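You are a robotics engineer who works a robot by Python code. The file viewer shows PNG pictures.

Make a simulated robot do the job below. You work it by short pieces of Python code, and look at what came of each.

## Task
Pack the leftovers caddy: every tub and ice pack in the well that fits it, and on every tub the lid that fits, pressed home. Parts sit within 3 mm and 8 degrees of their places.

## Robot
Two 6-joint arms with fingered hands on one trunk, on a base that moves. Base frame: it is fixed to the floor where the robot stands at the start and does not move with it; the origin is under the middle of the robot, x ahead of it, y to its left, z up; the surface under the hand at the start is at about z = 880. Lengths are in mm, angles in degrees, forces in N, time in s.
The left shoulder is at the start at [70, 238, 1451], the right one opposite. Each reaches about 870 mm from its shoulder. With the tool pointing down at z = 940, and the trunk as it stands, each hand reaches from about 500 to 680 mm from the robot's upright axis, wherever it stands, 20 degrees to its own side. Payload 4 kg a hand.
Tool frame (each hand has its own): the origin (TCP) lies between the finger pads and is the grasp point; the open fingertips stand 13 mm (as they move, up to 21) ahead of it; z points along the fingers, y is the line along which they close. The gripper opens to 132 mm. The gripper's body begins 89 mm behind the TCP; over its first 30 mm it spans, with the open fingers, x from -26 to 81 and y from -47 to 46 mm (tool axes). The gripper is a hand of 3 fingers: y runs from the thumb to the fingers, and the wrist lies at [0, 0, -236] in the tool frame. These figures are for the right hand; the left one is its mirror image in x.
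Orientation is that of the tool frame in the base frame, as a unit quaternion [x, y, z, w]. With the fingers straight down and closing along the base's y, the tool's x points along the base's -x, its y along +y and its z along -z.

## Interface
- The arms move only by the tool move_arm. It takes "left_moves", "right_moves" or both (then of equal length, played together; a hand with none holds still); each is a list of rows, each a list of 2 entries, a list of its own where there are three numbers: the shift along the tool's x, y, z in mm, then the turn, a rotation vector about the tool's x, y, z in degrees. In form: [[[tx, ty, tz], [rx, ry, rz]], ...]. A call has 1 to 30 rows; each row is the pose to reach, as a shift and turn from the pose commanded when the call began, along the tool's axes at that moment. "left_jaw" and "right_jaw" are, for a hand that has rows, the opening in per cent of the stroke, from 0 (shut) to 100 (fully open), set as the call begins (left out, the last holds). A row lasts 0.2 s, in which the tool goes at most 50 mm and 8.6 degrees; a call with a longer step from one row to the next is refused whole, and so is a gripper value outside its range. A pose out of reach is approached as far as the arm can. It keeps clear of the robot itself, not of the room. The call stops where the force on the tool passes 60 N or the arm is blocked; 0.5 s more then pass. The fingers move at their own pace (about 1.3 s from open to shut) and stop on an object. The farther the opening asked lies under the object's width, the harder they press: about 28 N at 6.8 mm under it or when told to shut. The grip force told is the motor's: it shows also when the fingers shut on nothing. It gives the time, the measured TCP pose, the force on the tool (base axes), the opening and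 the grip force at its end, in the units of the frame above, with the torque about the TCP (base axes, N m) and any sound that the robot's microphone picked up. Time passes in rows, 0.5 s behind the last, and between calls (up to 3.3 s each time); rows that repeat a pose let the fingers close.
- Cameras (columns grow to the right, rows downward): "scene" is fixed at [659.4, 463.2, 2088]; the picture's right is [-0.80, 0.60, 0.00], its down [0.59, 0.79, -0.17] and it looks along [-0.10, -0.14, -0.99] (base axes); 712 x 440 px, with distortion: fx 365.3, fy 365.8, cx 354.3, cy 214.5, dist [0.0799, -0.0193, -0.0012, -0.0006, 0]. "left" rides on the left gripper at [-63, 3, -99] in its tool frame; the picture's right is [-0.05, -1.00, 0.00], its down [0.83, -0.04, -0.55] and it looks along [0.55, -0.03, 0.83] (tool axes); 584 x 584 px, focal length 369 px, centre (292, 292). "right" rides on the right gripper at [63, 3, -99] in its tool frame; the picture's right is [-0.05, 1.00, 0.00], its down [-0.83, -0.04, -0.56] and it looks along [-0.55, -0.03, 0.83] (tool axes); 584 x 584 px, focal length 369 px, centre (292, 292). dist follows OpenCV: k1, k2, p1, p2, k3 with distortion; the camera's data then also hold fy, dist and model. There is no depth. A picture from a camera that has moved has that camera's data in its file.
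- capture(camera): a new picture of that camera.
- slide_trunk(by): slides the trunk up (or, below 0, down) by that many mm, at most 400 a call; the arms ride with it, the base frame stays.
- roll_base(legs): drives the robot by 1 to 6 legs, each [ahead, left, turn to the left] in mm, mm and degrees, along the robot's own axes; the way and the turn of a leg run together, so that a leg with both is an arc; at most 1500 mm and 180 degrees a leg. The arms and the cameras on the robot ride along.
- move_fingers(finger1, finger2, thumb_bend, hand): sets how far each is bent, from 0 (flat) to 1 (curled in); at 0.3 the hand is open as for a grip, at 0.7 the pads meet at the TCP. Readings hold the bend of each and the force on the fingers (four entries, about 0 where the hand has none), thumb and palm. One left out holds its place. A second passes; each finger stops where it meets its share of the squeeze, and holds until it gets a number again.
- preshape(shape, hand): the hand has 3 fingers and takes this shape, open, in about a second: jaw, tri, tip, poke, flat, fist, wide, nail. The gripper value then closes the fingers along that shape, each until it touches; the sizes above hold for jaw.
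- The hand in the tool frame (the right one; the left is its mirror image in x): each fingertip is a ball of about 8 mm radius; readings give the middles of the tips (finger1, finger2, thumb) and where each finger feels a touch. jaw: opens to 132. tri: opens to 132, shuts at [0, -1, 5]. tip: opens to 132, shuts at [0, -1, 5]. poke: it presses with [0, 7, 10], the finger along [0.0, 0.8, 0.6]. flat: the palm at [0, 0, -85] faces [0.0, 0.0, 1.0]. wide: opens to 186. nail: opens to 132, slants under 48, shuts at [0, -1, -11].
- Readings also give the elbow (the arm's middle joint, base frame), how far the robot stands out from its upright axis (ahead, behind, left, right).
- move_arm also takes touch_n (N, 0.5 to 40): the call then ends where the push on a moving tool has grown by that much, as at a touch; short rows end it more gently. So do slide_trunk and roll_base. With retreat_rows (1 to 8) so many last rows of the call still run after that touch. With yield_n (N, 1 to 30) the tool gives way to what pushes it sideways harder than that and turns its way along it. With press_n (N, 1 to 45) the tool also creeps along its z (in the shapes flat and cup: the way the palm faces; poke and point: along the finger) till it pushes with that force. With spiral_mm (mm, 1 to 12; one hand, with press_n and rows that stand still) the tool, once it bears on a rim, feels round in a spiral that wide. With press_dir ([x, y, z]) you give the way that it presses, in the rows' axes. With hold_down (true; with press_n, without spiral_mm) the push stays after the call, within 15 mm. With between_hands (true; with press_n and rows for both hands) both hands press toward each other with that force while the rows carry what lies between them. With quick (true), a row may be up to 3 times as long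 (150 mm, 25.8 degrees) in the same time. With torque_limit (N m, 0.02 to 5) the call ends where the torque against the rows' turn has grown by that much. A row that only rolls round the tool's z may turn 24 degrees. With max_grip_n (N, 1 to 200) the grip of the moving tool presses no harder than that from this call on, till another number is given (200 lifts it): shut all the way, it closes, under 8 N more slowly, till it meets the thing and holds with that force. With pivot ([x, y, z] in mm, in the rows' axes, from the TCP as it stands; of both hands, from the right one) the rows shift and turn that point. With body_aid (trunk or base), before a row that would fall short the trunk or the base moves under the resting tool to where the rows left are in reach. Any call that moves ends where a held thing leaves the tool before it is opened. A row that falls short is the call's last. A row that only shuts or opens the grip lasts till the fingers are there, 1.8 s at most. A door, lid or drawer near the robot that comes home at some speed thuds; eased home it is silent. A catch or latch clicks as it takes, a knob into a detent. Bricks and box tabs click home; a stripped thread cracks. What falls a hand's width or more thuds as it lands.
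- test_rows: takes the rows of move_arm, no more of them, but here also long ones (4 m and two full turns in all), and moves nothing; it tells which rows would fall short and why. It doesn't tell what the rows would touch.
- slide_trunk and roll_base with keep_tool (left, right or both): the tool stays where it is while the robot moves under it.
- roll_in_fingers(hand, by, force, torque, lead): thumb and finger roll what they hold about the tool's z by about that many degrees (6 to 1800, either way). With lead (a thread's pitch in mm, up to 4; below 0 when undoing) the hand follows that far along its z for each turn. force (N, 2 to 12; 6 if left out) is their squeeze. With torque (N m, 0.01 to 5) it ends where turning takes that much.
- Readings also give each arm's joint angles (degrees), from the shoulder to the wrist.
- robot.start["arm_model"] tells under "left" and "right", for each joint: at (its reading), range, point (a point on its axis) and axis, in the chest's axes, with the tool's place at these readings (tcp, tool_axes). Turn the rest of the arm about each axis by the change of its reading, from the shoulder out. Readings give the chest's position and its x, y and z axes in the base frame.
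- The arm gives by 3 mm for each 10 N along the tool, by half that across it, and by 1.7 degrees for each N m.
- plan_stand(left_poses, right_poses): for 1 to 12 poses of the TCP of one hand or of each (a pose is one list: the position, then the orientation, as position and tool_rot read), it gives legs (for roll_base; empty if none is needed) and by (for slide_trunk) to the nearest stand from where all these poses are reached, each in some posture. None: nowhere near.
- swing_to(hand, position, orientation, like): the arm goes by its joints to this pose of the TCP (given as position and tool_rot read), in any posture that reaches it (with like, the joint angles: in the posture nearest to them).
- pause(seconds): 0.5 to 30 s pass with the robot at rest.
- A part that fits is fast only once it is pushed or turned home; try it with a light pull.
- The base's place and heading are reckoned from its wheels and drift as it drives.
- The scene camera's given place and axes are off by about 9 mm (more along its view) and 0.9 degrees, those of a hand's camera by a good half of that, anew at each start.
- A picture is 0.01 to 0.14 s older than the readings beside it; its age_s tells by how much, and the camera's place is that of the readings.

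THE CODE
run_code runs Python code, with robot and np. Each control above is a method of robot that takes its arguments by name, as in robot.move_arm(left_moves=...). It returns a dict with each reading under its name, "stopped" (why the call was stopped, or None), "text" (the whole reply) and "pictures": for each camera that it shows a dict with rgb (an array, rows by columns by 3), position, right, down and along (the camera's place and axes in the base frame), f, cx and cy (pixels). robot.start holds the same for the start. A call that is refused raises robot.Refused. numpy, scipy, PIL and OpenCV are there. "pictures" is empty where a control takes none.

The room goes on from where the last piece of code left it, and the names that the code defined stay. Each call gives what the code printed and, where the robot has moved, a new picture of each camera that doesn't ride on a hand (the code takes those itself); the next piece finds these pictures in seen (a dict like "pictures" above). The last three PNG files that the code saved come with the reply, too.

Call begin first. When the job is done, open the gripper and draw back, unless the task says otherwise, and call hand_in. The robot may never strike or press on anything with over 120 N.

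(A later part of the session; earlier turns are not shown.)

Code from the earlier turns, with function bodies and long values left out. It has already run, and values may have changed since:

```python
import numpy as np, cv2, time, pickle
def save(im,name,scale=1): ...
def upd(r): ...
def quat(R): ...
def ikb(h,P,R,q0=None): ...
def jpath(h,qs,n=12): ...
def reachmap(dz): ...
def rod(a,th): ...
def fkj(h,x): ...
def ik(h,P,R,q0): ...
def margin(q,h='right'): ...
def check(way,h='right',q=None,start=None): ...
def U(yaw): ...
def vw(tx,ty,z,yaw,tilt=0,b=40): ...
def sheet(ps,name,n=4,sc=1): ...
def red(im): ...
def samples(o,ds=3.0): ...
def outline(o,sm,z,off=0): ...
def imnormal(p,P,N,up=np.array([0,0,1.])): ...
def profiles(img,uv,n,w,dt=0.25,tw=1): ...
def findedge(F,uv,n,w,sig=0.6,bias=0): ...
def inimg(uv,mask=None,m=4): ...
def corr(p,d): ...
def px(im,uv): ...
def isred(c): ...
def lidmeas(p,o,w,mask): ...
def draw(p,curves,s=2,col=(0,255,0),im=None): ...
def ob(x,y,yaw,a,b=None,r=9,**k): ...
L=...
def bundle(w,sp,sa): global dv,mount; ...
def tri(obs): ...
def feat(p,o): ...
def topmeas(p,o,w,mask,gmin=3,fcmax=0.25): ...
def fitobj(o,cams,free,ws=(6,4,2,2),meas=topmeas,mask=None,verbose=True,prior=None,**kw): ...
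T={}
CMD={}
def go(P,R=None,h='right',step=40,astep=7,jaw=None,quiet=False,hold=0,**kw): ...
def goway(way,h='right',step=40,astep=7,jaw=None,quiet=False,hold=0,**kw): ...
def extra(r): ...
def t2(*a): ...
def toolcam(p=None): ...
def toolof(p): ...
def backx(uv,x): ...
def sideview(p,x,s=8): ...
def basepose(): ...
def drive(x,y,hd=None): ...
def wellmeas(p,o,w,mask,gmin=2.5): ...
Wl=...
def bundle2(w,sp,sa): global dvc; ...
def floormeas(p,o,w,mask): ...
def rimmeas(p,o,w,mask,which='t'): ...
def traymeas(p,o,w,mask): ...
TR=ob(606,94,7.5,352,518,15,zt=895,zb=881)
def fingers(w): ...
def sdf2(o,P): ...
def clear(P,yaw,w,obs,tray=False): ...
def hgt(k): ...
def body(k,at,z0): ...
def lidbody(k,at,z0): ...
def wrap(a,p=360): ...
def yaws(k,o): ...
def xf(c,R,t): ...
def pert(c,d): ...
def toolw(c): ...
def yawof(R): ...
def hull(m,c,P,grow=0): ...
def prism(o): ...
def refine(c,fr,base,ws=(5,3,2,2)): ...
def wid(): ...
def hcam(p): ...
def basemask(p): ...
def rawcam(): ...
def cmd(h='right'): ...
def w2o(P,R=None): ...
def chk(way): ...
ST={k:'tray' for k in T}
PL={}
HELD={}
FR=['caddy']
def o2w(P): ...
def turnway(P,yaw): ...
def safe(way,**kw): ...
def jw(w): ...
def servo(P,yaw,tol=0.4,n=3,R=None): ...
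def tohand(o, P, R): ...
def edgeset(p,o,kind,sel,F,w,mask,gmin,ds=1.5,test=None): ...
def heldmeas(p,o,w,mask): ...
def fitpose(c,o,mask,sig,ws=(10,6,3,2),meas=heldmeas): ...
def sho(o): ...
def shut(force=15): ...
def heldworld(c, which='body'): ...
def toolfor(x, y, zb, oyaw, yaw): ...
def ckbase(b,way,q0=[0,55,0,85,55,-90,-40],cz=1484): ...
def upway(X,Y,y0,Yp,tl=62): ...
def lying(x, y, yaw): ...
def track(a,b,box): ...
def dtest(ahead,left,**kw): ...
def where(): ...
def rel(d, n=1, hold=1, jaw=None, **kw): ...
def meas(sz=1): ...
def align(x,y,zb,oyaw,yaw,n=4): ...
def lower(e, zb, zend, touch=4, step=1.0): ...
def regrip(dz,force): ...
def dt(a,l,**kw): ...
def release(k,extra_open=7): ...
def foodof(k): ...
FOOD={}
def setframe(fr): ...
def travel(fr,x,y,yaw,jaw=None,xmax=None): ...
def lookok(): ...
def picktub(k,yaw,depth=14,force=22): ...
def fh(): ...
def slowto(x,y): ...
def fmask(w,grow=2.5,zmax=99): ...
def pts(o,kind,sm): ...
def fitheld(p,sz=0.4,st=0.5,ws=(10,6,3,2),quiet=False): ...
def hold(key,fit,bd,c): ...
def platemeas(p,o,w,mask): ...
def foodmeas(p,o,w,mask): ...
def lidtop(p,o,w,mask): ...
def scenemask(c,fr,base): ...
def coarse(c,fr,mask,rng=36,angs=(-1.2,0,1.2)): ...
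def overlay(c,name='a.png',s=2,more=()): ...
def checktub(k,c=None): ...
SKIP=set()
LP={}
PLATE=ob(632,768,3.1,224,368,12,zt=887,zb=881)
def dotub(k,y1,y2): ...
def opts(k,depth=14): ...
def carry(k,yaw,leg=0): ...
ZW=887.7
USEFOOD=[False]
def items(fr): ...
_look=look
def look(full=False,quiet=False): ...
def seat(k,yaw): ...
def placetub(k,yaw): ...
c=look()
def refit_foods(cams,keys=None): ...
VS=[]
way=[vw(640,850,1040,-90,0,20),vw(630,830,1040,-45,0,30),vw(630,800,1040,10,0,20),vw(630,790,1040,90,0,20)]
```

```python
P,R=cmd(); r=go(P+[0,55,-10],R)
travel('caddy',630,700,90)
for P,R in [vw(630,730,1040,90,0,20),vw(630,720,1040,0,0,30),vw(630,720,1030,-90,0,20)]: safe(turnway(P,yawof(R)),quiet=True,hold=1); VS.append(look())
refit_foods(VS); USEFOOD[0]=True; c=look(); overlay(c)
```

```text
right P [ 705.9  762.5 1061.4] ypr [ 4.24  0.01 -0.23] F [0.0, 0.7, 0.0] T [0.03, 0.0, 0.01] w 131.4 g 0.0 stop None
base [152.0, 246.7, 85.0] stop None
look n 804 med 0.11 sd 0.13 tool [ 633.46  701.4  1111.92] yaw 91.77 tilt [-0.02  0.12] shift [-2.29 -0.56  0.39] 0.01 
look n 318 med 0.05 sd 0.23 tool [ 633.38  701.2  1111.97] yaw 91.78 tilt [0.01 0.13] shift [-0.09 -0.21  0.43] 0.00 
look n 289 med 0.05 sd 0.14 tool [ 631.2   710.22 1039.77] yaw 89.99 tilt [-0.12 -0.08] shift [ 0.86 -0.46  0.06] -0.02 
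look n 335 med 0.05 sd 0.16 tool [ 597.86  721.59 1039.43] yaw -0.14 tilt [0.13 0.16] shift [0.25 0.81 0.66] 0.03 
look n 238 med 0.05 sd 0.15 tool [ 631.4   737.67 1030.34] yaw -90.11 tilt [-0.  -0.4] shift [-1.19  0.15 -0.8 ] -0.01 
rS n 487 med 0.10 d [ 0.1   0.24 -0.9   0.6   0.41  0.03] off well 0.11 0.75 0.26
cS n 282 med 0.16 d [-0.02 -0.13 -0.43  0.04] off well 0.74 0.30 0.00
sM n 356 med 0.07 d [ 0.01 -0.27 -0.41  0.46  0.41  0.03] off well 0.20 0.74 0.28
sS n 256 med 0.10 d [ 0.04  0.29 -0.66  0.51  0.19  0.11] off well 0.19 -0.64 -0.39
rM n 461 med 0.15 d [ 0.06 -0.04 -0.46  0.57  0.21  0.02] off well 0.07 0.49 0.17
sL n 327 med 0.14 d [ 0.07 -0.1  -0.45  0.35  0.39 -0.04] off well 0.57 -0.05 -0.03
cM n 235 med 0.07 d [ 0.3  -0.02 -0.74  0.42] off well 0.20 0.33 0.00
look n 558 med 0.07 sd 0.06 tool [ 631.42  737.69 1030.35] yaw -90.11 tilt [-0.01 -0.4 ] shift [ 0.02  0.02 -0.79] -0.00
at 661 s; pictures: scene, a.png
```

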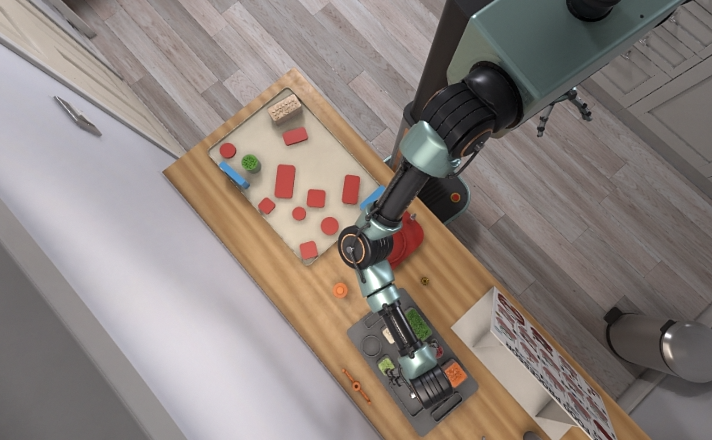

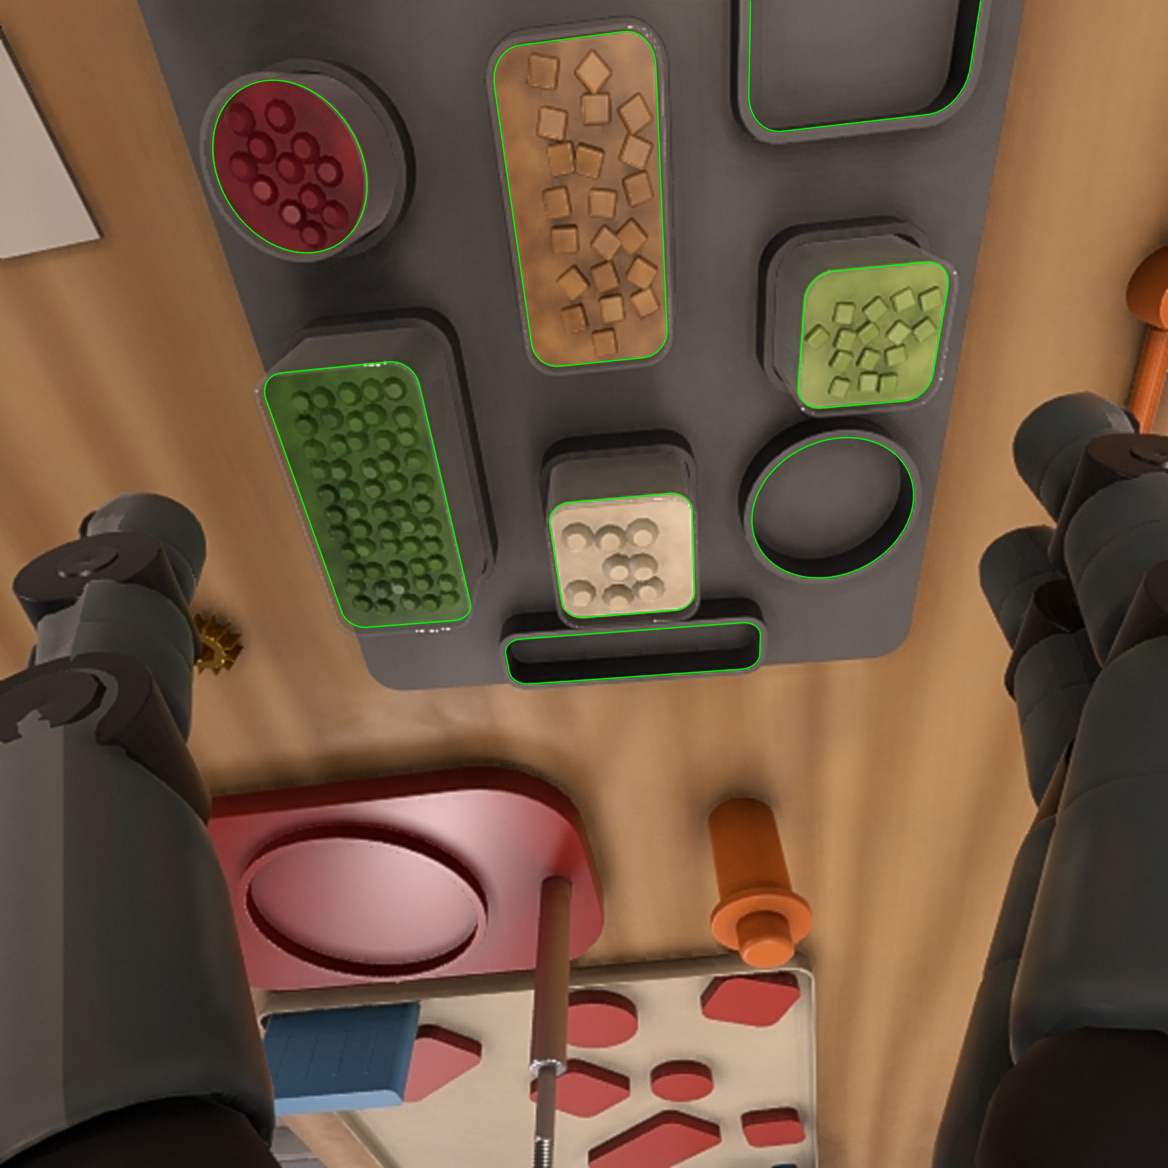

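```python
ZW=887.1
for j in PL:
    zf=PL[j]['zt']-FOOD[j]['up']; PL[j].update(zb=ZW,zt=ZW+hgt(j)); FOOD[j]['up']=PL[j]['zt']-zf
opts('rL'); c=picktub('rL',T['rL']['yaw'],depth=17,force=26); overlay(c,'b.png',1); carry('rL',-87); placetub('rL',-87)
```

```text
rL pick [(-2.0, 25.0)] place [(93, 0.1), (-87, 10.5)]
base [-51.3, -562.9, 87.2] stop None
base [-77.6, -562.1, 85.1] stop None
look n 433 med 0.11 sd 0.15 tool [ 517.22 -123.14 1111.05] yaw -1.27 tilt [0.16 0.04] shift [ -5.9  -13.12   0.48] 0.44 
  hover err [-0.77 -0.48  0.27]
  at grip err [-0.81  1.    0.81]
  at grip err [ 0.22 -1.78  0.68]
  shape x 520.73 y -111.41 zt 928.15 yaw -1.98 tx 0.00 ty 0.00 a 104.65 b 51.17 175 0.09
right P [ 524.2 -187.8  917.4] ypr [-8.6  -0.1   0.24] F [-0.3, -0.5, -0.1] T [-0.02, 0.04, 0.0] w 48.4 g 26.0 stop None
   fingers [11.6, 12.5, 0.0, 0.0, 23.9, 0.0] [[11.5, 31.7, 4.2], [-12.8, 31.6, 5.2], [-0.4, -31.9, 3.9]]
    pred x -0.38 y 1.81 zt 10.87 yaw 0.30 tx -0.11 ty 0.10
    held x -0.45 y 0.19 zt 11.10 yaw 0.21 tx -0.21 ty 0.13 n 193 med 0.10 48.4 [11.6, 12.5] 23.9
    held x -0.41 y 0.15 zt 11.02 yaw 0.17 tx -0.23 ty 0.27 n 194 med 0.09 48.5 [11.6, 12.5] 24.1
    held x -0.39 y 0.13 zt 11.03 yaw 0.15 tx -0.09 ty 0.31 n 191 med 0.12 48.5 [11.6, 12.5] 24.1
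look n 15 med 0.04 sd 0.49 tool [ 519.95 -112.43  990.03] yaw -86.78 tilt [-0.04 -0.26] shift [-0.17  0.58  0.05] -0.05 BAD
  drove to [497.38 347.8  989.29] base [-52.5, -96.1, 85.3]
    held x -0.42 y 0.18 zt 11.07 yaw 0.17 tx -0.10 ty 0.30 n 189 med 0.08 48.4 [12.0, 12.7] 24.5
  drove to [500.48 536.63 989.76] base [-19.5, 101.9, 85.1]
    held x -0.41 y 0.21 zt 11.10 yaw 0.17 tx -0.29 ty 0.26 n 169 med 0.13 48.4 [11.9, 12.7] 24.6
  drove to [691.57 689.43 989.11] base [184.5, 236.8, 85.1]
    held x -0.52 y 0.17 zt 11.22 yaw 0.17 tx -0.03 ty 0.23 n 186 med 0.08 48.4 [11.9, 12.6] 24.6
look n 92 med 0.08 sd 0.14 tool [688.37 704.9  989.72] yaw -86.37 tilt [-0.11 -0.18] shift [-3.21 15.48  0.61] 0.38 
  drove to [699.09 839.1  989.51] base [210.4, 360.9, 85.2]
    held x -0.51 y 0.20 zt 11.23 yaw 0.16 tx -0.30 ty 0.23 n 195 med 0.06 48.4 [12.1, 12.8] 24.6
look n 186 med 0.10 sd 0.08 tool [699.76 839.95 989.25] yaw -86.30 tilt [-0.19 -0.24] shift [ 0.66  0.84 -0.26] 0.08 
  align [-0.88  0.23 -0.15] yaw -0.04 tilt [-0.15  0.1 ]
  sample [-0.17  0.21 -0.28] mean [-0.09  0.11  0.16]
  sample [ 0.05  0.32 -0.13] mean [ 0.02  0.11 -0.44]
  sample [0.25 0.28 1.12] mean [0.06 0.07 0.73]
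  lower: stopped True F [-0.7, 0.8, -0.5] T [-0.03, -0.02, 0.02] []
  down at [ 0.15 -0.79 12.31] tilt [0.09 1.74]
  align [-0.08 -0.46  0.29] yaw -0.01 tilt [-0.01 -0.19]
  sample [-0.18  0.79  0.49] mean [-0.09  0.4   0.55]
  sample [-0.09  0.52 -1.63] mean [-0.03  0.17 -0.94]
  sample [-0.24  0.62  1.26] mean [-0.06  0.15  0.77]
  lower: stopped True F [-0.3, -3.9, 0.2] T [0.06, -0.07, -0.05] []
  down at [-0.11  1.29  9.41] tilt [-0.03 -2.48]
  align [-0.14 -0.59  0.87] yaw -0.01 tilt [0.02 0.12]
  sample [-0.22  0.57  0.94] mean [-0.11  0.28  0.77]
  sample [ 0.03  0.46 -0.28] mean [ 0.01  0.15 -0.49]
  sample [-0.62 -0.84 -0.61] mean [-0.15 -0.21  0.3 ]
  lower: stopped True F [1.1, 0.0, -2.1] T [0.01, -0.04, -0.02] []
  down at [-0.06 -0.47  0.55] tilt [-0.08 -0.05]
  opened 61.3 [0.0, 0.0, 0.0, 0.0, 0.1, 0.0]
  seated rL dx -0.16 dy -0.32 dz 1.40 dyaw 0.02 n 196 med 0.56
at 732 s; pictures: scene, b.png, a.png
```

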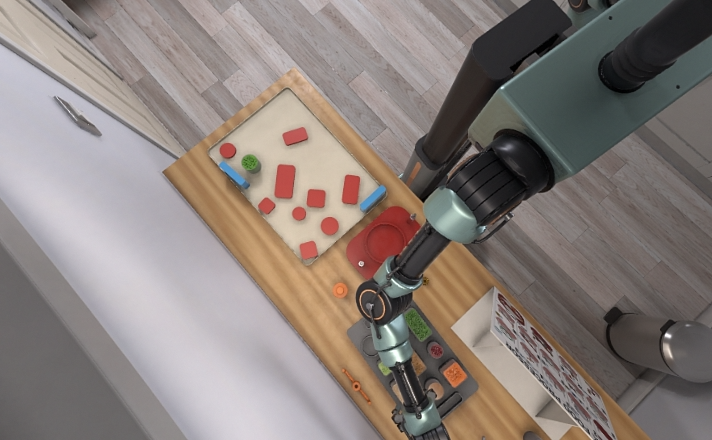

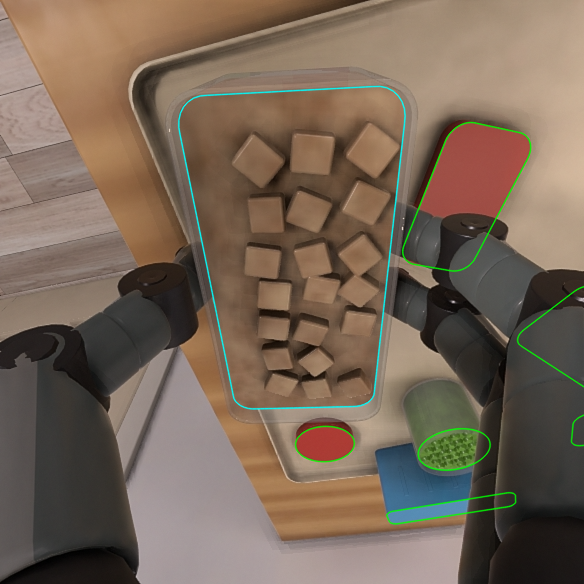

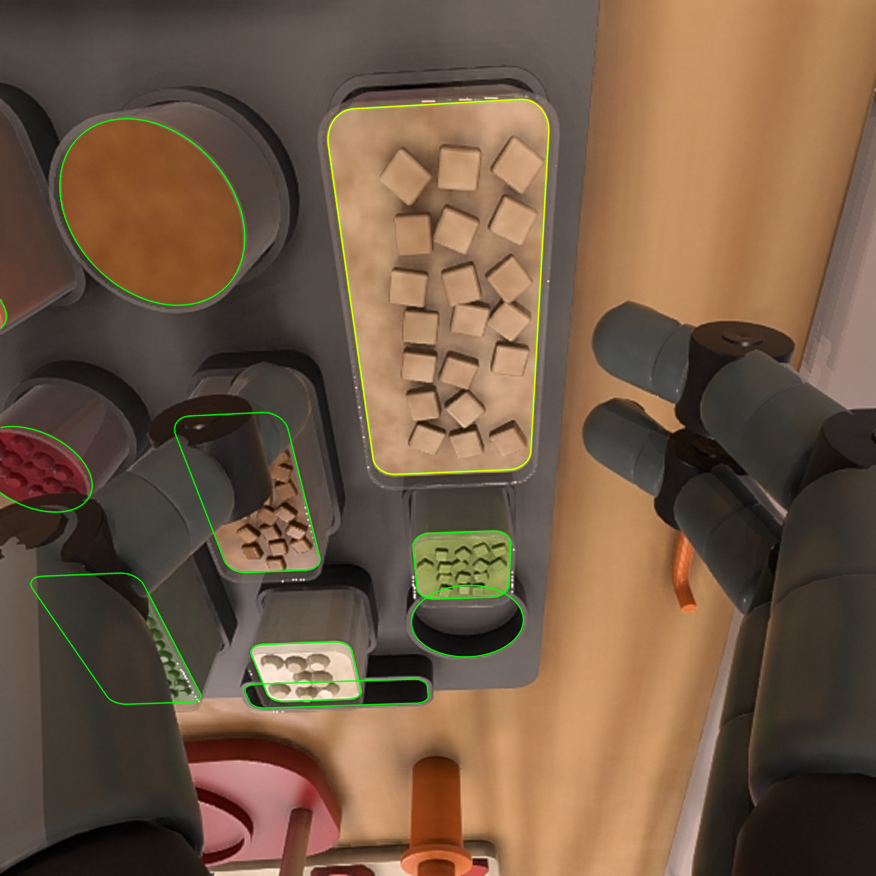

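```python
ZR=[[0,0,0],[0,0,0]]
def settle(x,y,zb,e,tol=0.3,n=14):
    # small moves until the real pose, not only the mean, lies within tol
    tgt=np.array([x,y,zb]); w=3
    for i in range(n):
        c,B,ya,up=meas(); 
        if i: w+=1; e=e+(B-tgt-e)/min(w,6)
        if np.hypot(*(B-tgt)[:2])<tol: print('  settled after',i,B-tgt); return c,B
        d=-e+np.array([0,0,0.5*(-1)**i]); rel(d); e=e+d
    c,B,ya,up=meas(); print('  not settled',B-tgt); return c,B
def press(f,rows=6,**kw):
    r=upd(robot.move_arm(right_moves=[ZR]*rows,press_n=f,**kw)); CMD.clear()
    print('  press',f,'F',r['right_wrist_force'],'T',r['right_ft_torque'],'z',r['right_position'][2]); extra(r); return r
def seat(k,yaw):
    w=Wl[k]
    for i in range(3):
        c,e=align(w['x'],w['y'],903,w['yaw'],yaw,n=3); c,B0=settle(w['x'],w['y'],903,e,tol=0.45)
        r=press(3,8); c,B,ya,up=meas(); print('  down at',B-[w['x'],w['y'],ZW],'tilt',np.degrees(up[:2]))
        if B[2]<ZW+2: break
        rel([0,0,904-B[2]],n=2); meas()
    else: overlay(c); raise RuntimeError('not seated')
    c,o=release(k); overlay(c,more=[pts(o,'t',samples(o,1))],s=1.5)
SKIP.add('rL'); c=look(); o=foodof('rL'); print(fitpose(c,o,fmask(wid()),dict(x=1,y=1,yaw=1,a=1,b=1),ws=(4,2,2)),sho(o)); PL['rL'].update(x=o['x'],y=o['y'],yaw=o['yaw']); FOOD['rL'].update(a=o['a'],b=o['b']); SKIP.clear()
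opts('cL'); dotub('cL',15,-45)
```

```text
look n 318 med 0.09 sd 0.06 tool [698.69 840.85 975.84] yaw -87.15 tilt [ 0.9  -0.65] shift [-0.01 -0.   -0.08] 0.00 
(200, 0.0509931158928191, {'x': 0.03, 'y': 0.05, 'yaw': 0.06, 'a': 0.1, 'b': 0.06}) x 699.15 y 841.89 zt 931.65 yaw -86.95 tx 0.00 ty 0.00
cL pick [(-150.0, 18.8), (-135.0, 8.1), (-120.0, -0.1), (-105.0, -5.2), (-90.0, -7.1), (-75.0, -5.8), (-60.0, -7.0), (-45.0, -5.0), (-30.0, 0.3), (-15.0, 9.5), (0.0, 22.1), (15.0, 33.4), (30.0, 30.9), (45.0, 19.7), (60.0, 10.1), (75.0, 3.0), (90.0, -1.2), (105.0, -2.6), (120.0, -1.0), (135.0, 3.4), (150.0, 10.8)] place [(-87, -0.1), (-45, 5.9), (3, -4.3), (45, -0.0), (93, -3.7)]
base [109.4, -433.7, 83.5] stop None
base [113.4, -481.6, 83.9] stop None
look n 449 med 0.09 sd 0.17 tool [ 717.45  -20.71 1112.43] yaw 13.93 tilt [-0.16  0.07] shift [-6.7  -1.53  0.4 ] 0.39 
  hover err [ 0.82 -0.29  1.46]
  at grip err [ 0.5  -1.26 -1.25]
  at grip err [ 0.18 -0.09 -0.08]
  shape x 716.02 y -13.84 zt 929.52 yaw 0.00 tx 0.00 ty 0.00 a 50.84 b 51.00 73 0.11
right P [ 732.7 -126.7  920.3] ypr [ 7.91 -0.1  -0.24] F [-0.6, -0.5, 0.5] T [-0.02, -0.02, -0.02] w 46.3 g 21.8 stop None
   fingers [9.7, 11.5, 0.1, 0.0, 21.1, 0.0] [[12.5, 31.2, 5.6], [-12.8, 32.3, 4.3], [0.0, -30.9, 4.6]]
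    pred x -0.06 y 1.15 zt 10.01 yaw -14.92 tx 0.12 ty 0.08
    held x -0.02 y 1.49 zt 10.88 yaw -14.92 tx -0.58 ty 0.12 n 78 med 0.08 46.3 [9.7, 11.5] 21.1
    held x -0.02 y 1.47 zt 10.88 yaw -14.92 tx -0.54 ty 0.16 n 77 med 0.08 46.3 [9.6, 11.5] 21.1
    held x 0.02 y 1.50 zt 10.85 yaw -14.92 tx -0.61 ty 0.24 n 78 med 0.08 46.3 [9.7, 11.5] 21.0
  drove to [495.22 322.61 991.2 ] base [-64.0, -115.3, 83.6]
    held x 0.02 y 1.27 zt 10.91 yaw -14.92 tx -0.23 ty 0.57 n 80 med 0.08 46.3 [10.4, 10.7] 20.7
  drove to [501.08 532.91 989.91] base [-27.7, 102.3, 83.2]
    held x -0.04 y 1.26 zt 11.06 yaw -14.92 tx -0.45 ty 0.42 n 80 med 0.09 46.3 [10.4, 10.7] 20.8
  drove to [720.61 652.8  990.94] base [200.2, 201.6, 82.8]
    held x -0.02 y 1.07 zt 11.01 yaw -14.92 tx -0.33 ty 0.51 n 79 med 0.10 46.7 [10.3, 11.2] 21.3
look n 265 med 0.10 sd 0.06 tool [712.35 673.62 990.59] yaw -45.26 tilt [-0.45  0.31] shift [-8.26 20.82 -0.35] 0.38 
Traceback (most recent call last):
  File "code77", line 25, in <module>
    opts('cL'); dotub('cL',15,-45)
                ~~~~~^^^^^^^^^^^^^
  File "code64", line 3, in dotub
    c=picktub(k,y1); overlay(c,'b.png',1); carry(k,y2); placetub(k,y2)
                                                        ~~~~~~~~^^^^^^
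  File "code72", line 30, in placetub
    P,R=toolfor(w['x'],w['y'],920,w['yaw'],yaw); safe([(P,R)],quiet=True,step=6,hold=1,touch_n=5); meas(); seat(k,yaw)
                                                                                                   ~~~~^^
RuntimeError: held fit 79 0.46
at 777 s; pictures: scene, b.png, a.png
```

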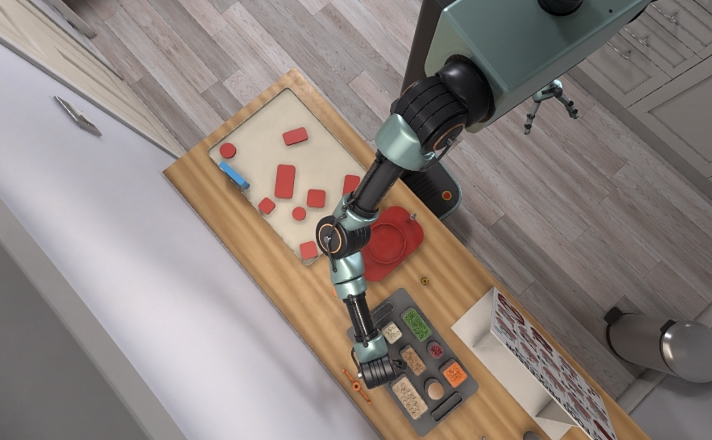

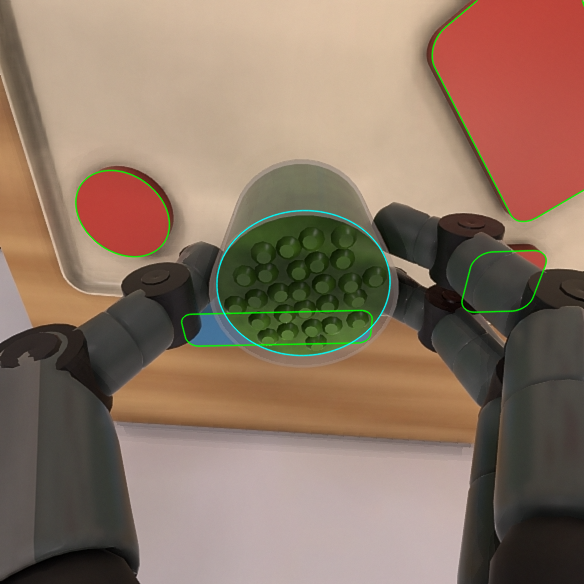

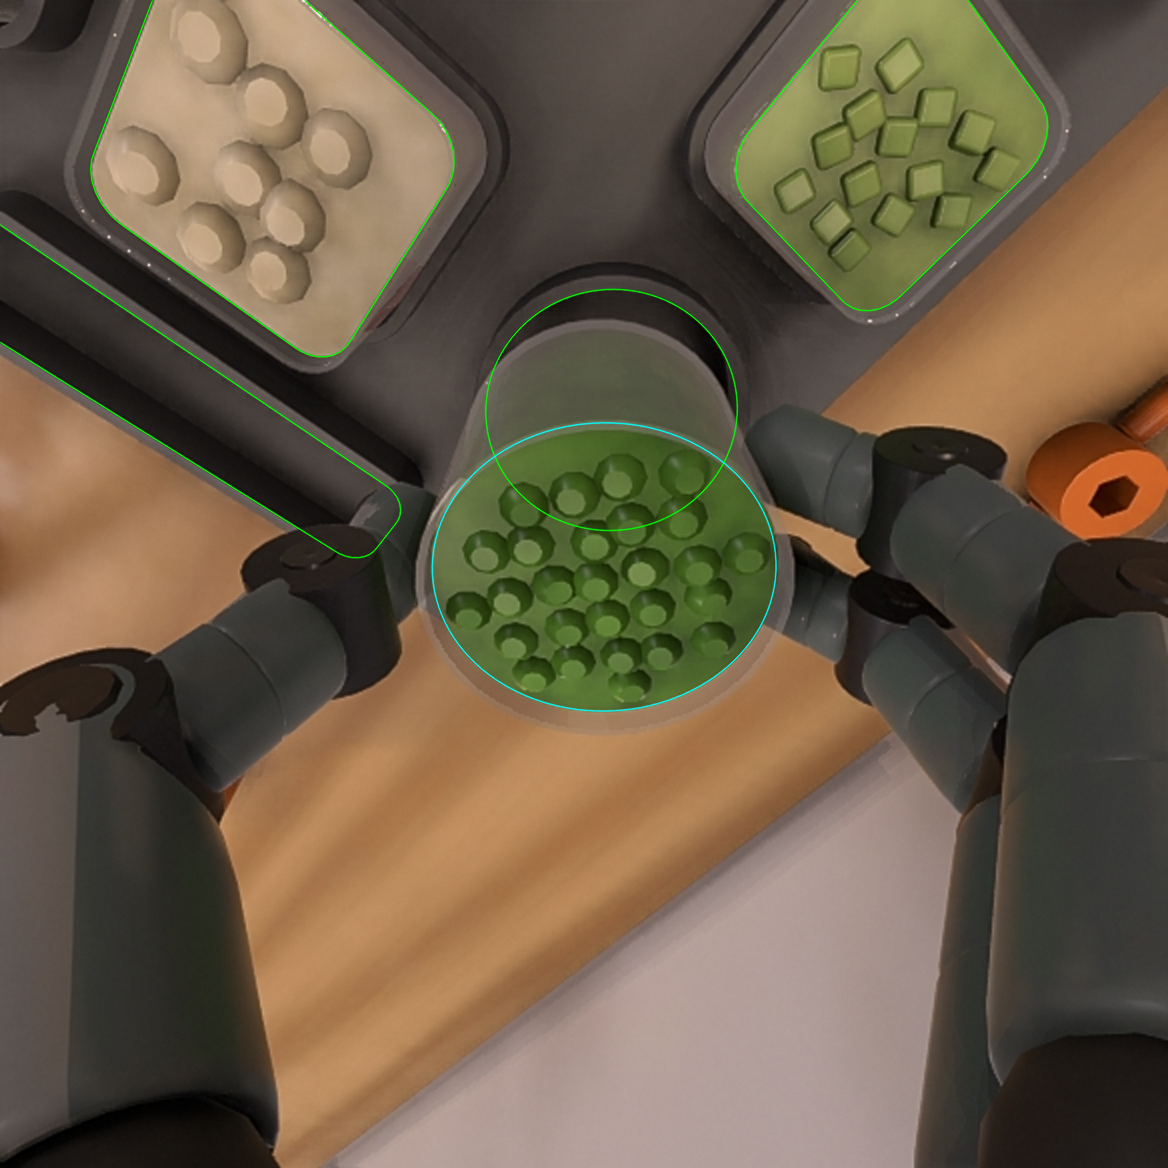

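```python
HELD['fit']['a']=51.0; HELD['ref'].update(zt=10.6,tx=-0.1,ty=0.2); seat('cL',-45)
```

```text
align [-0.43  1.24  0.16] yaw 0.00 tilt [0.09 0.19]
  sample [0.26 0.15 0.91] mean [0.13 0.07 0.76]
  sample [ 1.11  0.23 -1.19] mean [ 0.37  0.08 -0.8 ]
  settled after 7 [-0.04  0.29  0.43]
  press 3 F [0.9, -0.2, -0.8] T [-0.01, 0.02, 0.03] z 930.5
  down at [-0.57 -0.36  7.05] tilt [-0.21 -0.41]
  align [-1.46  0.56  0.  ] yaw 0.00 tilt [ 0.52 -0.25]
  align [ 0.18 -1.36 -0.44] yaw 0.00 tilt [-0.18  0.19]
  sample [0.33 0.63 1.02] mean [0.17 0.32 0.81]
  sample [ 0.4  -0.   -0.37] mean [ 0.13 -0.   -0.52]
  settled after 0 [ 0.39 -0.01 -0.38]
  press 3 F [-0.4, -0.4, 0.2] T [0.01, 0.02, -0.02] z 929.4
  down at [0.38 0.28 6.46] tilt [0.01 0.33]
  align [ 0.67 -1.03  0.32] yaw 0.00 tilt [-0.18  0.18]
  sample [0.43 0.69 0.53] mean [0.21 0.34 0.56]
  sample [ 0.13 -0.48 -0.11] mean [ 0.04 -0.16 -0.44]
  settled after 2 [-0.39  0.1  -1.4 ]
  press 3 F [0.2, 0.0, -1.0] T [0.0, 0.03, 0.0] z 928.2
  down at [ 0.03 -0.36  5.59] tilt [-0.17  0.27]
Traceback (most recent call last):
  File "code78", line 2, in <module>
    HELD['fit']['a']=51.0; HELD['ref'].update(zt=10.6,tx=-0.1,ty=0.2); seat('cL',-45)
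                                                                       ~~~~^^^^^^^^^^
  File "code77", line 22, in seat
    else: overlay(c); raise RuntimeError('not seated')
                      ^^^^^^^^^^^^^^^^^^^^^^^^^^^^^^^^
RuntimeError: not seated
at 796 s; pictures: scene, a.png
```

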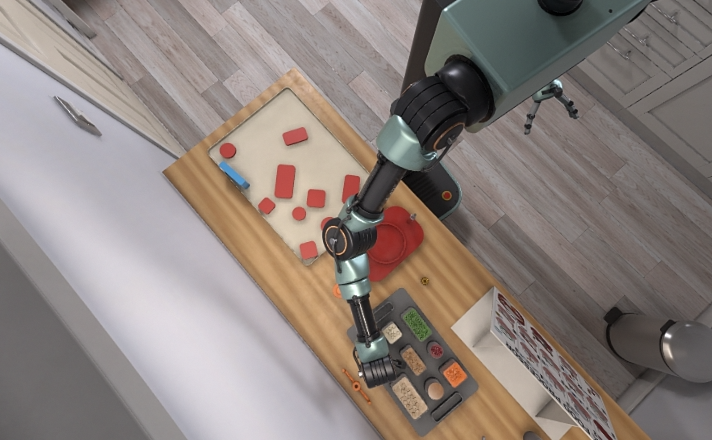

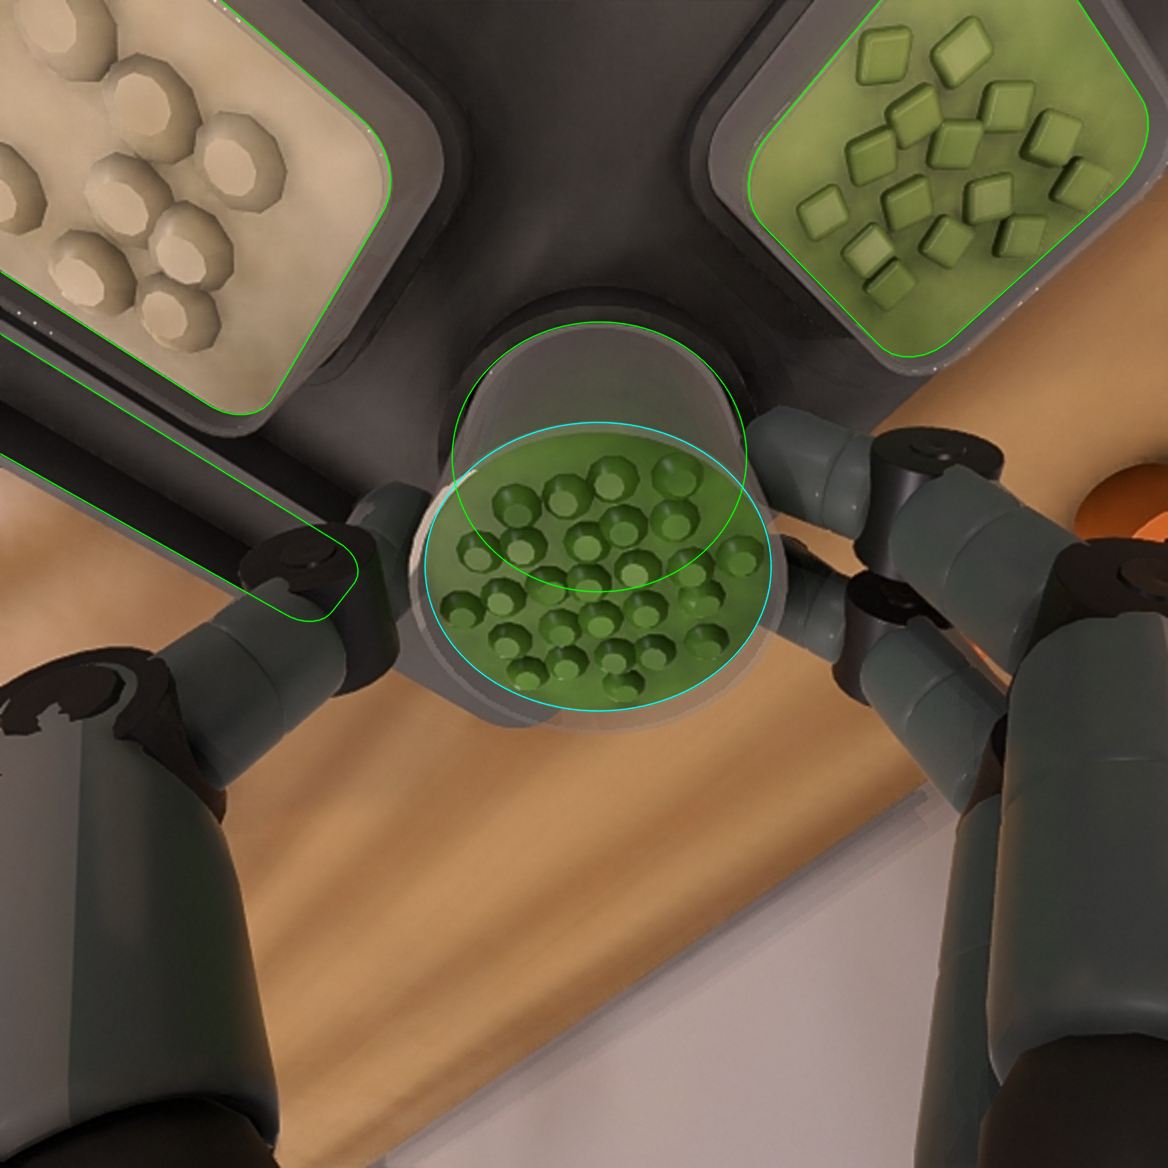

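```python
r=rel([0,0,-8],n=8,touch_n=4); c,B,ya,up=meas(); w=Wl['cL']; print(B-[w['x'],w['y'],ZW],r['stopped'])
if B[2]<ZW+2: c,o=release('cL'); overlay(c,more=[pts(o,'t',samples(o,1))],s=1.5)
def seat(k,yaw):
    w=Wl[k]
    for i in range(4):
        c,e=align(w['x'],w['y'],903,w['yaw'],yaw,n=3); c,B0=settle(w['x'],w['y'],903,e,tol=0.45)
        r=press(3,7); c,B,ya,up=meas(); print('  pressed to',B-[w['x'],w['y'],ZW],'tilt',np.degrees(up[:2]))
        if B[2]<898:
            rel([0,0,884.5-B[2]],n=10,touch_n=4); c,B,ya,up=meas(); print('  down at',B-[w['x'],w['y'],ZW],'tilt',np.degrees(up[:2]))
        if B[2]<ZW+2: break
        rel([0,0,904-B[2]],n=2); meas()
    else: overlay(c); raise RuntimeError('not seated')
    c,o=release(k); overlay(c,more=[pts(o,'t',samples(o,1))],s=1.5)
```

```text
[-0.37 -0.56  8.94] None
at 798 s; pictures: scene
```

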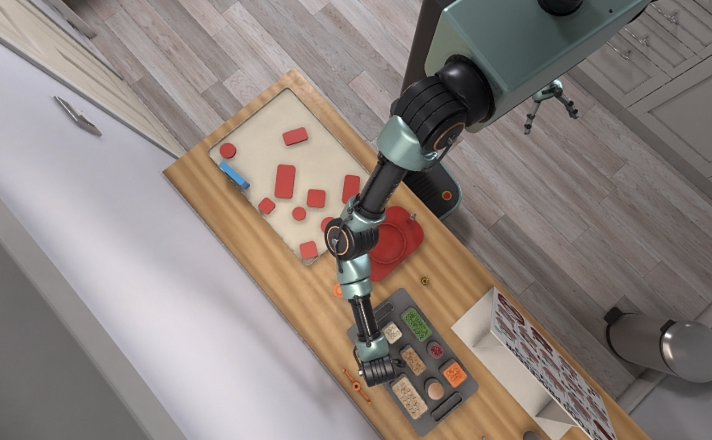

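```python
r=rel([0.3,0.4,-11.5],n=11,touch_n=4); c,B,ya,up=meas(); w=Wl['cL']; print(B-[w['x'],w['y'],ZW],r['stopped'])
if B[2]<ZW+2: c,o=release('cL'); overlay(c,more=[pts(o,'t',samples(o,1))],s=1.5)
```

```text
[0.54 0.16 0.25] stopped in row 12 (right hand): the force on the tool changed by as much as was asked; the commanded pose now lies on the row's line, as far along as the tool got
  opened 60.4 [0.0, 0.0, 0.0, 0.1, 0.0, 0.0]
  seated cL dx 0.88 dy 0.03 dz 0.34 dyaw 0.00 n 88 med 0.13
at 805 s; pictures: scene, a.png
```

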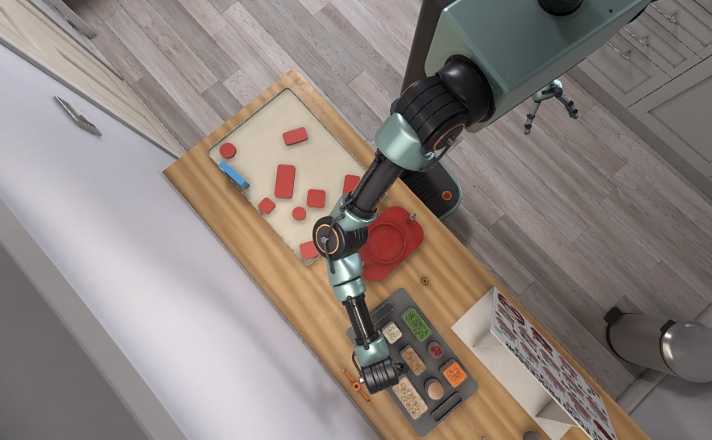

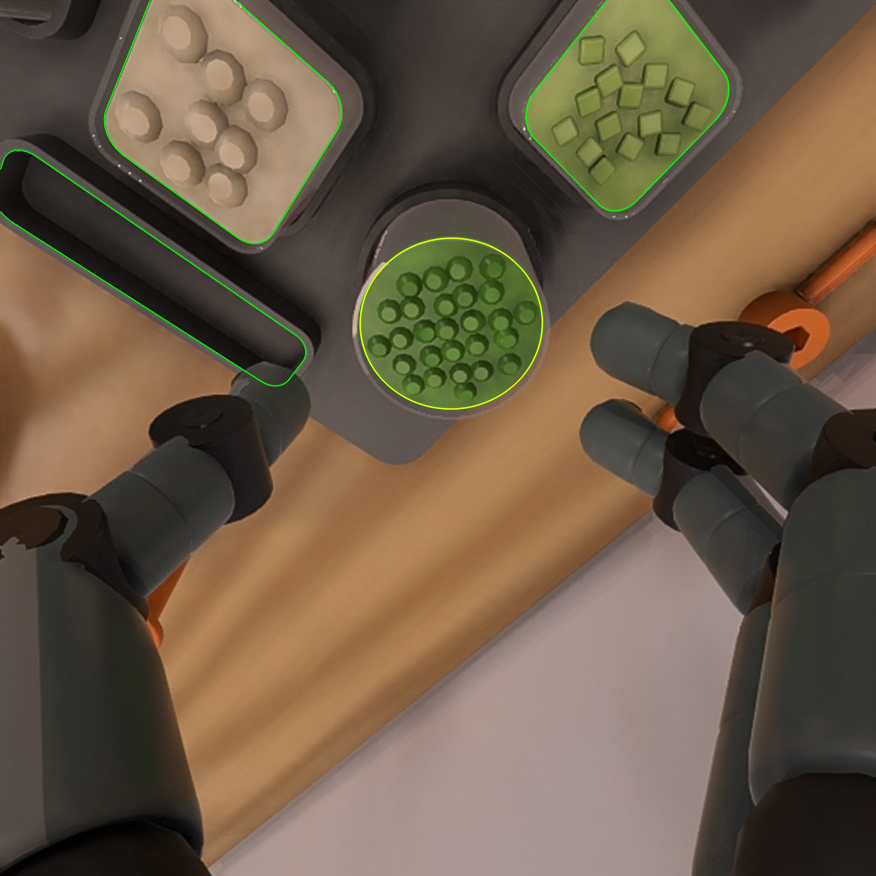

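```python
def heldmeas(p,o,w,mask):
    if o.get('col')=='blue':
        F=feat(p,o); blue=lambda c:c[:,2]>1.35*c[:,0]
        return edgeset(p,o,'t',lambda fc:fc<0.0,F,w,mask,2.5,test=lambda i,o_:blue(i)&~blue(o_))+edgeset(p,o,'b',lambda fc:fc>0.015,F,w,mask,2,test=lambda i,o_:blue(i)&~blue(o_))
    if o.get('col'):
        return edgeset(p,o,'t',lambda fc:fc<0.2,feat(p,o),w,mask,1.2)
    im=p['rgb'].astype(np.float32); F=np.ascontiguousarray(im[...,1]-im[...,0])
    return edgeset(p,o,'t',lambda fc:(fc<-0.02)|(fc>0.25),F,w,mask,3,test=lambda i,o_:isred(i))+edgeset(p,o,'b',lambda fc:fc>0.2,F,w,mask,1.5,test=lambda i,o_:isred(i)&~isred(o_))
fitpose.__defaults__=((10,6,3,2),heldmeas)
opts('i2'); opts('i1',10)
c=picktub('i2',T['i2']['yaw'],depth=15); o=HELD['fit']
save(draw(hcam(c),[pts(o,'t',samples(o,1)),pts(o,'b',samples(o,1))],2),'a.png')
```

```text
i2 pick [(9.0, 18.4)] place [(3, 5.2)]
i1 pick [(104.5, 23.3), (-75.5, 22.3)] place [(3, 2.8)]
base [-64.0, -133.1, 82.4] stop None
look n 514 med 0.11 sd 0.15 tool [ 447.48  293.12 1111.72] yaw 8.62 tilt [-0.06  0.1 ] shift [-4.54 -5.53 -0.13] 0.24 
  hover err [ 0.21  0.98 -0.29]
  at grip err [1.34 0.52 2.94]
  at grip err [-0.35  0.01  0.22]
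right P [519.9 214.7 925.1] ypr [ 0.8  -0.23 -0.35] F [1.2, 0.2, -0.4] T [0.03, 0.04, 0.02] w 19.2 g 22.0 stop None
   fingers [9.9, 10.0, 0.0, 0.0, 19.9, 0.0] [[12.0, 16.5, 5.0], [-11.3, 15.8, 5.6], [0.0, -17.0, 2.7]]
    pred x 0.38 y -0.13 zt 14.46 yaw 0.14 tx 0.29 ty 0.15
    held x 0.01 y -0.40 zt 15.11 yaw 0.14 tx -0.82 ty -0.31 n 140 med 0.14 19.2 [9.9, 10.0] 19.9
    held x -0.11 y -0.40 zt 15.16 yaw 0.11 tx -0.95 ty -0.51 n 136 med 0.21 19.2 [9.8, 10.0] 19.8
    held x 0.07 y -0.40 zt 14.89 yaw 0.14 tx -0.64 ty -0.72 n 131 med 0.09 19.2 [9.9, 10.0] 20.0
at 821 s; pictures: scene, a.png
```

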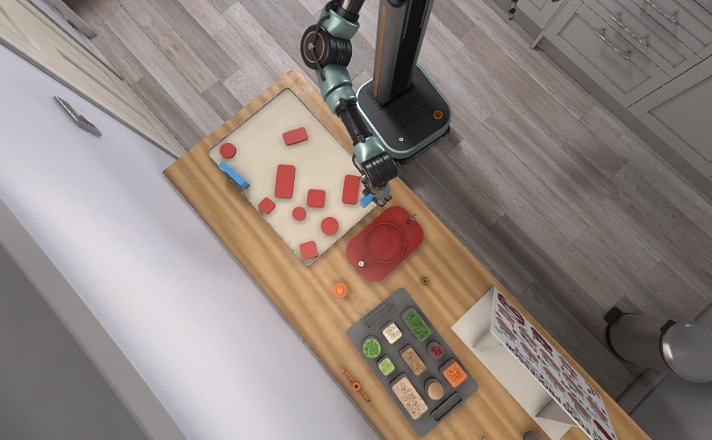

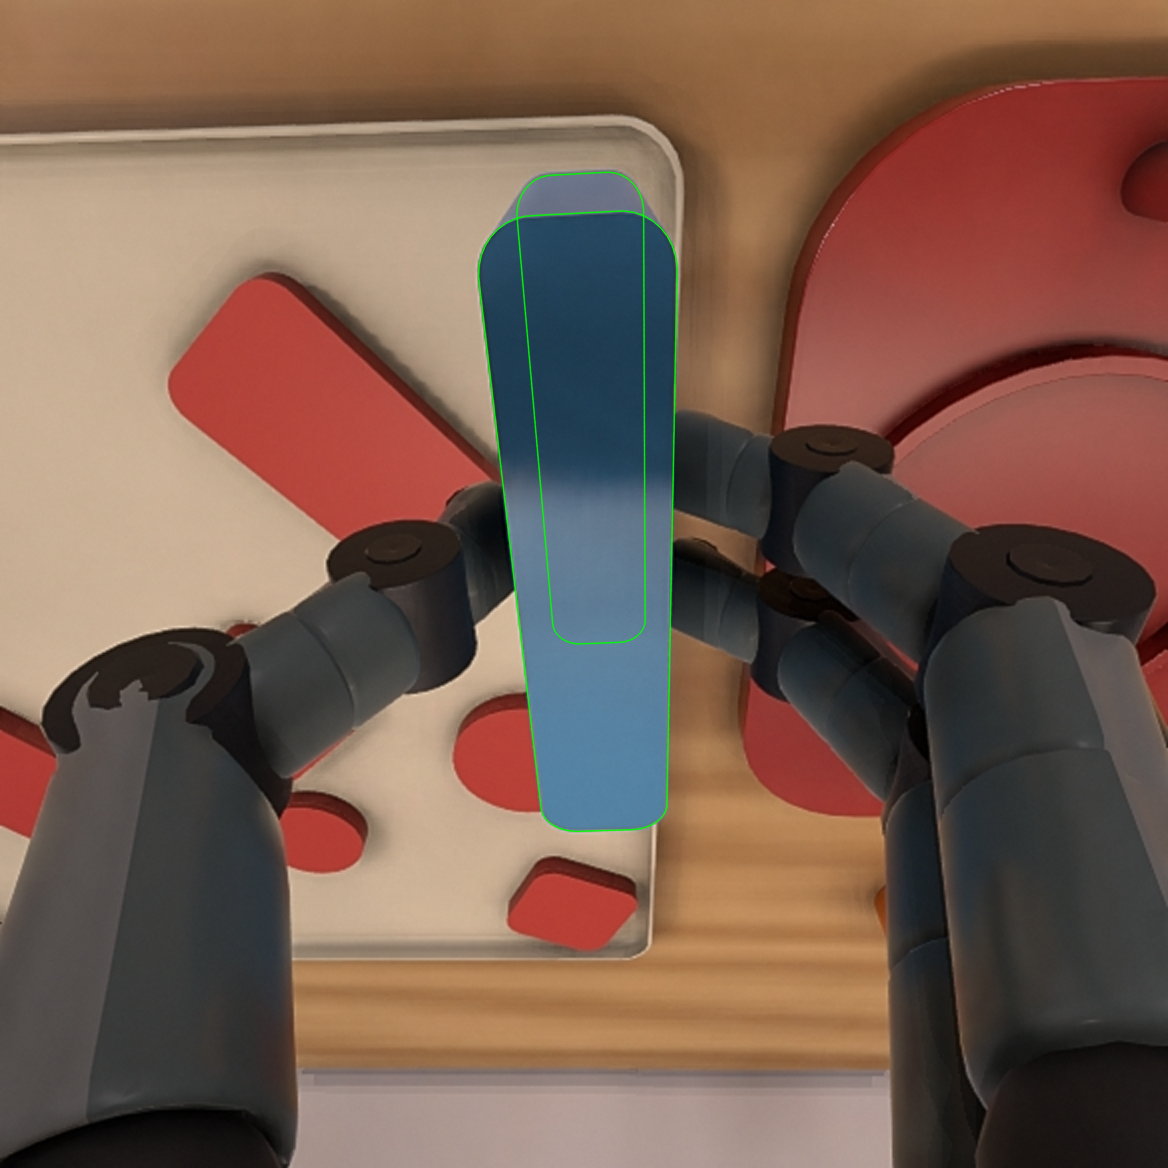

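```python
def icemeas(p,o,w,mask):
    F=feat(p,o); blue=lambda c:c[:,2]>1.25*c[:,0]
    return edgeset(p,o,'t',lambda fc:fc<0.0,F,w,mask,2.5,test=lambda i,o_:blue(i)&~blue(o_))+edgeset(p,o,'b',lambda fc:fc>0.015,F,w,mask,2,ds=0.7)
def fixice(c):
    o=HELD['fit']; print(fitpose(hcam(c),o,fmask(wid(),0.5,-o['zt']-2),dict(x=2,y=2,yaw=2,zt=0.5,tx=1,ty=0.5),(4,3,2),meas=icemeas),sho(o)); HELD['ref']=dict(o); fitheld(c)
fixice(c); carry('i2',3); placetub('i2',3)
```

```text
(159, 0.10703996886678338, {'x': 0.25, 'y': 0.02, 'yaw': 0.05, 'zt': 0.1, 'tx': 0.16, 'ty': 0.27}) x -0.33 y -0.39 zt 15.10 yaw 0.13 tx -0.71 ty -0.73
held x 0.03 y -0.40 zt 14.93 yaw 0.14 tx -0.66 ty -0.70 n 131 med 0.07 {'x': 0.2, 'y': 0.03, 'yaw': 0.05, 'zt': 0.13, 'tx': 0.45, 'ty': 0.21}
  drove to [496.9  345.74 993.72] base [-18.0, -103.9, 82.0]
    held x 0.01 y -0.41 zt 14.99 yaw 0.12 tx -0.73 ty -0.74 n 140 med 0.13 19.2 [9.9, 10.0] 19.8
  drove to [495.03 539.31 994.78] base [16.9, 98.6, 82.6]
    held x -0.07 y -0.42 zt 15.04 yaw 0.17 tx -0.80 ty -0.70 n 137 med 0.12 19.2 [9.9, 10.0] 20.0
  drove to [624.05 688.18 993.32] base [164.3, 232.0, 82.6]
    held x -0.14 y -0.46 zt 15.41 yaw 0.21 tx -0.59 ty -0.33 n 144 med 0.11 19.2 [10.3, 9.9] 20.2
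look n 248 med 0.08 sd 0.06 tool [621.27 696.65 994.09] yaw 3.42 tilt [-0.08 -0.07] shift [-2.78  8.47  0.78] 0.27 
  drove to [623.31 914.89 995.57] base [193.8, 444.7, 82.1]
    held x 0.14 y -0.30 zt 15.30 yaw 0.39 tx -0.89 ty 0.14 n 127 med 0.13 19.1 [10.4, 8.9] 19.5
look n 192 med 0.14 sd 0.10 tool [624.05 920.95 994.81] yaw 3.40 tilt [-0.14 -0.17] shift [ 0.74  6.06 -0.75] 0.07 
  align [-0.34  1.2   1.23] yaw -0.20 tilt [ 0.1  -0.06]
  sample [0.39 0.27 0.81] mean [0.19 0.13 0.71]
  sample [ 0.46 -0.35 -0.51] mean [ 0.15 -0.12 -0.57]
  settled after 1 [ 0.25 -0.24  1.28]
  press 3 F [-1.1, 0.3, -0.4] T [0.06, -0.01, 0.01] z 938.4
  pressed to [ 0.33 -0.52  9.66] tilt [ 0.06 -0.23]
  down at [0.18 0.18 0.45] tilt [-0.18 -0.08]
  opened 29.5 [0.1, 0.1, 0.0, 0.0, 0.0, 0.1]
  seated i2 dx 0.71 dy 0.07 dz 1.00 dyaw -0.15 n 140 med 0.17
at 851 s; pictures: scene, a.png
```

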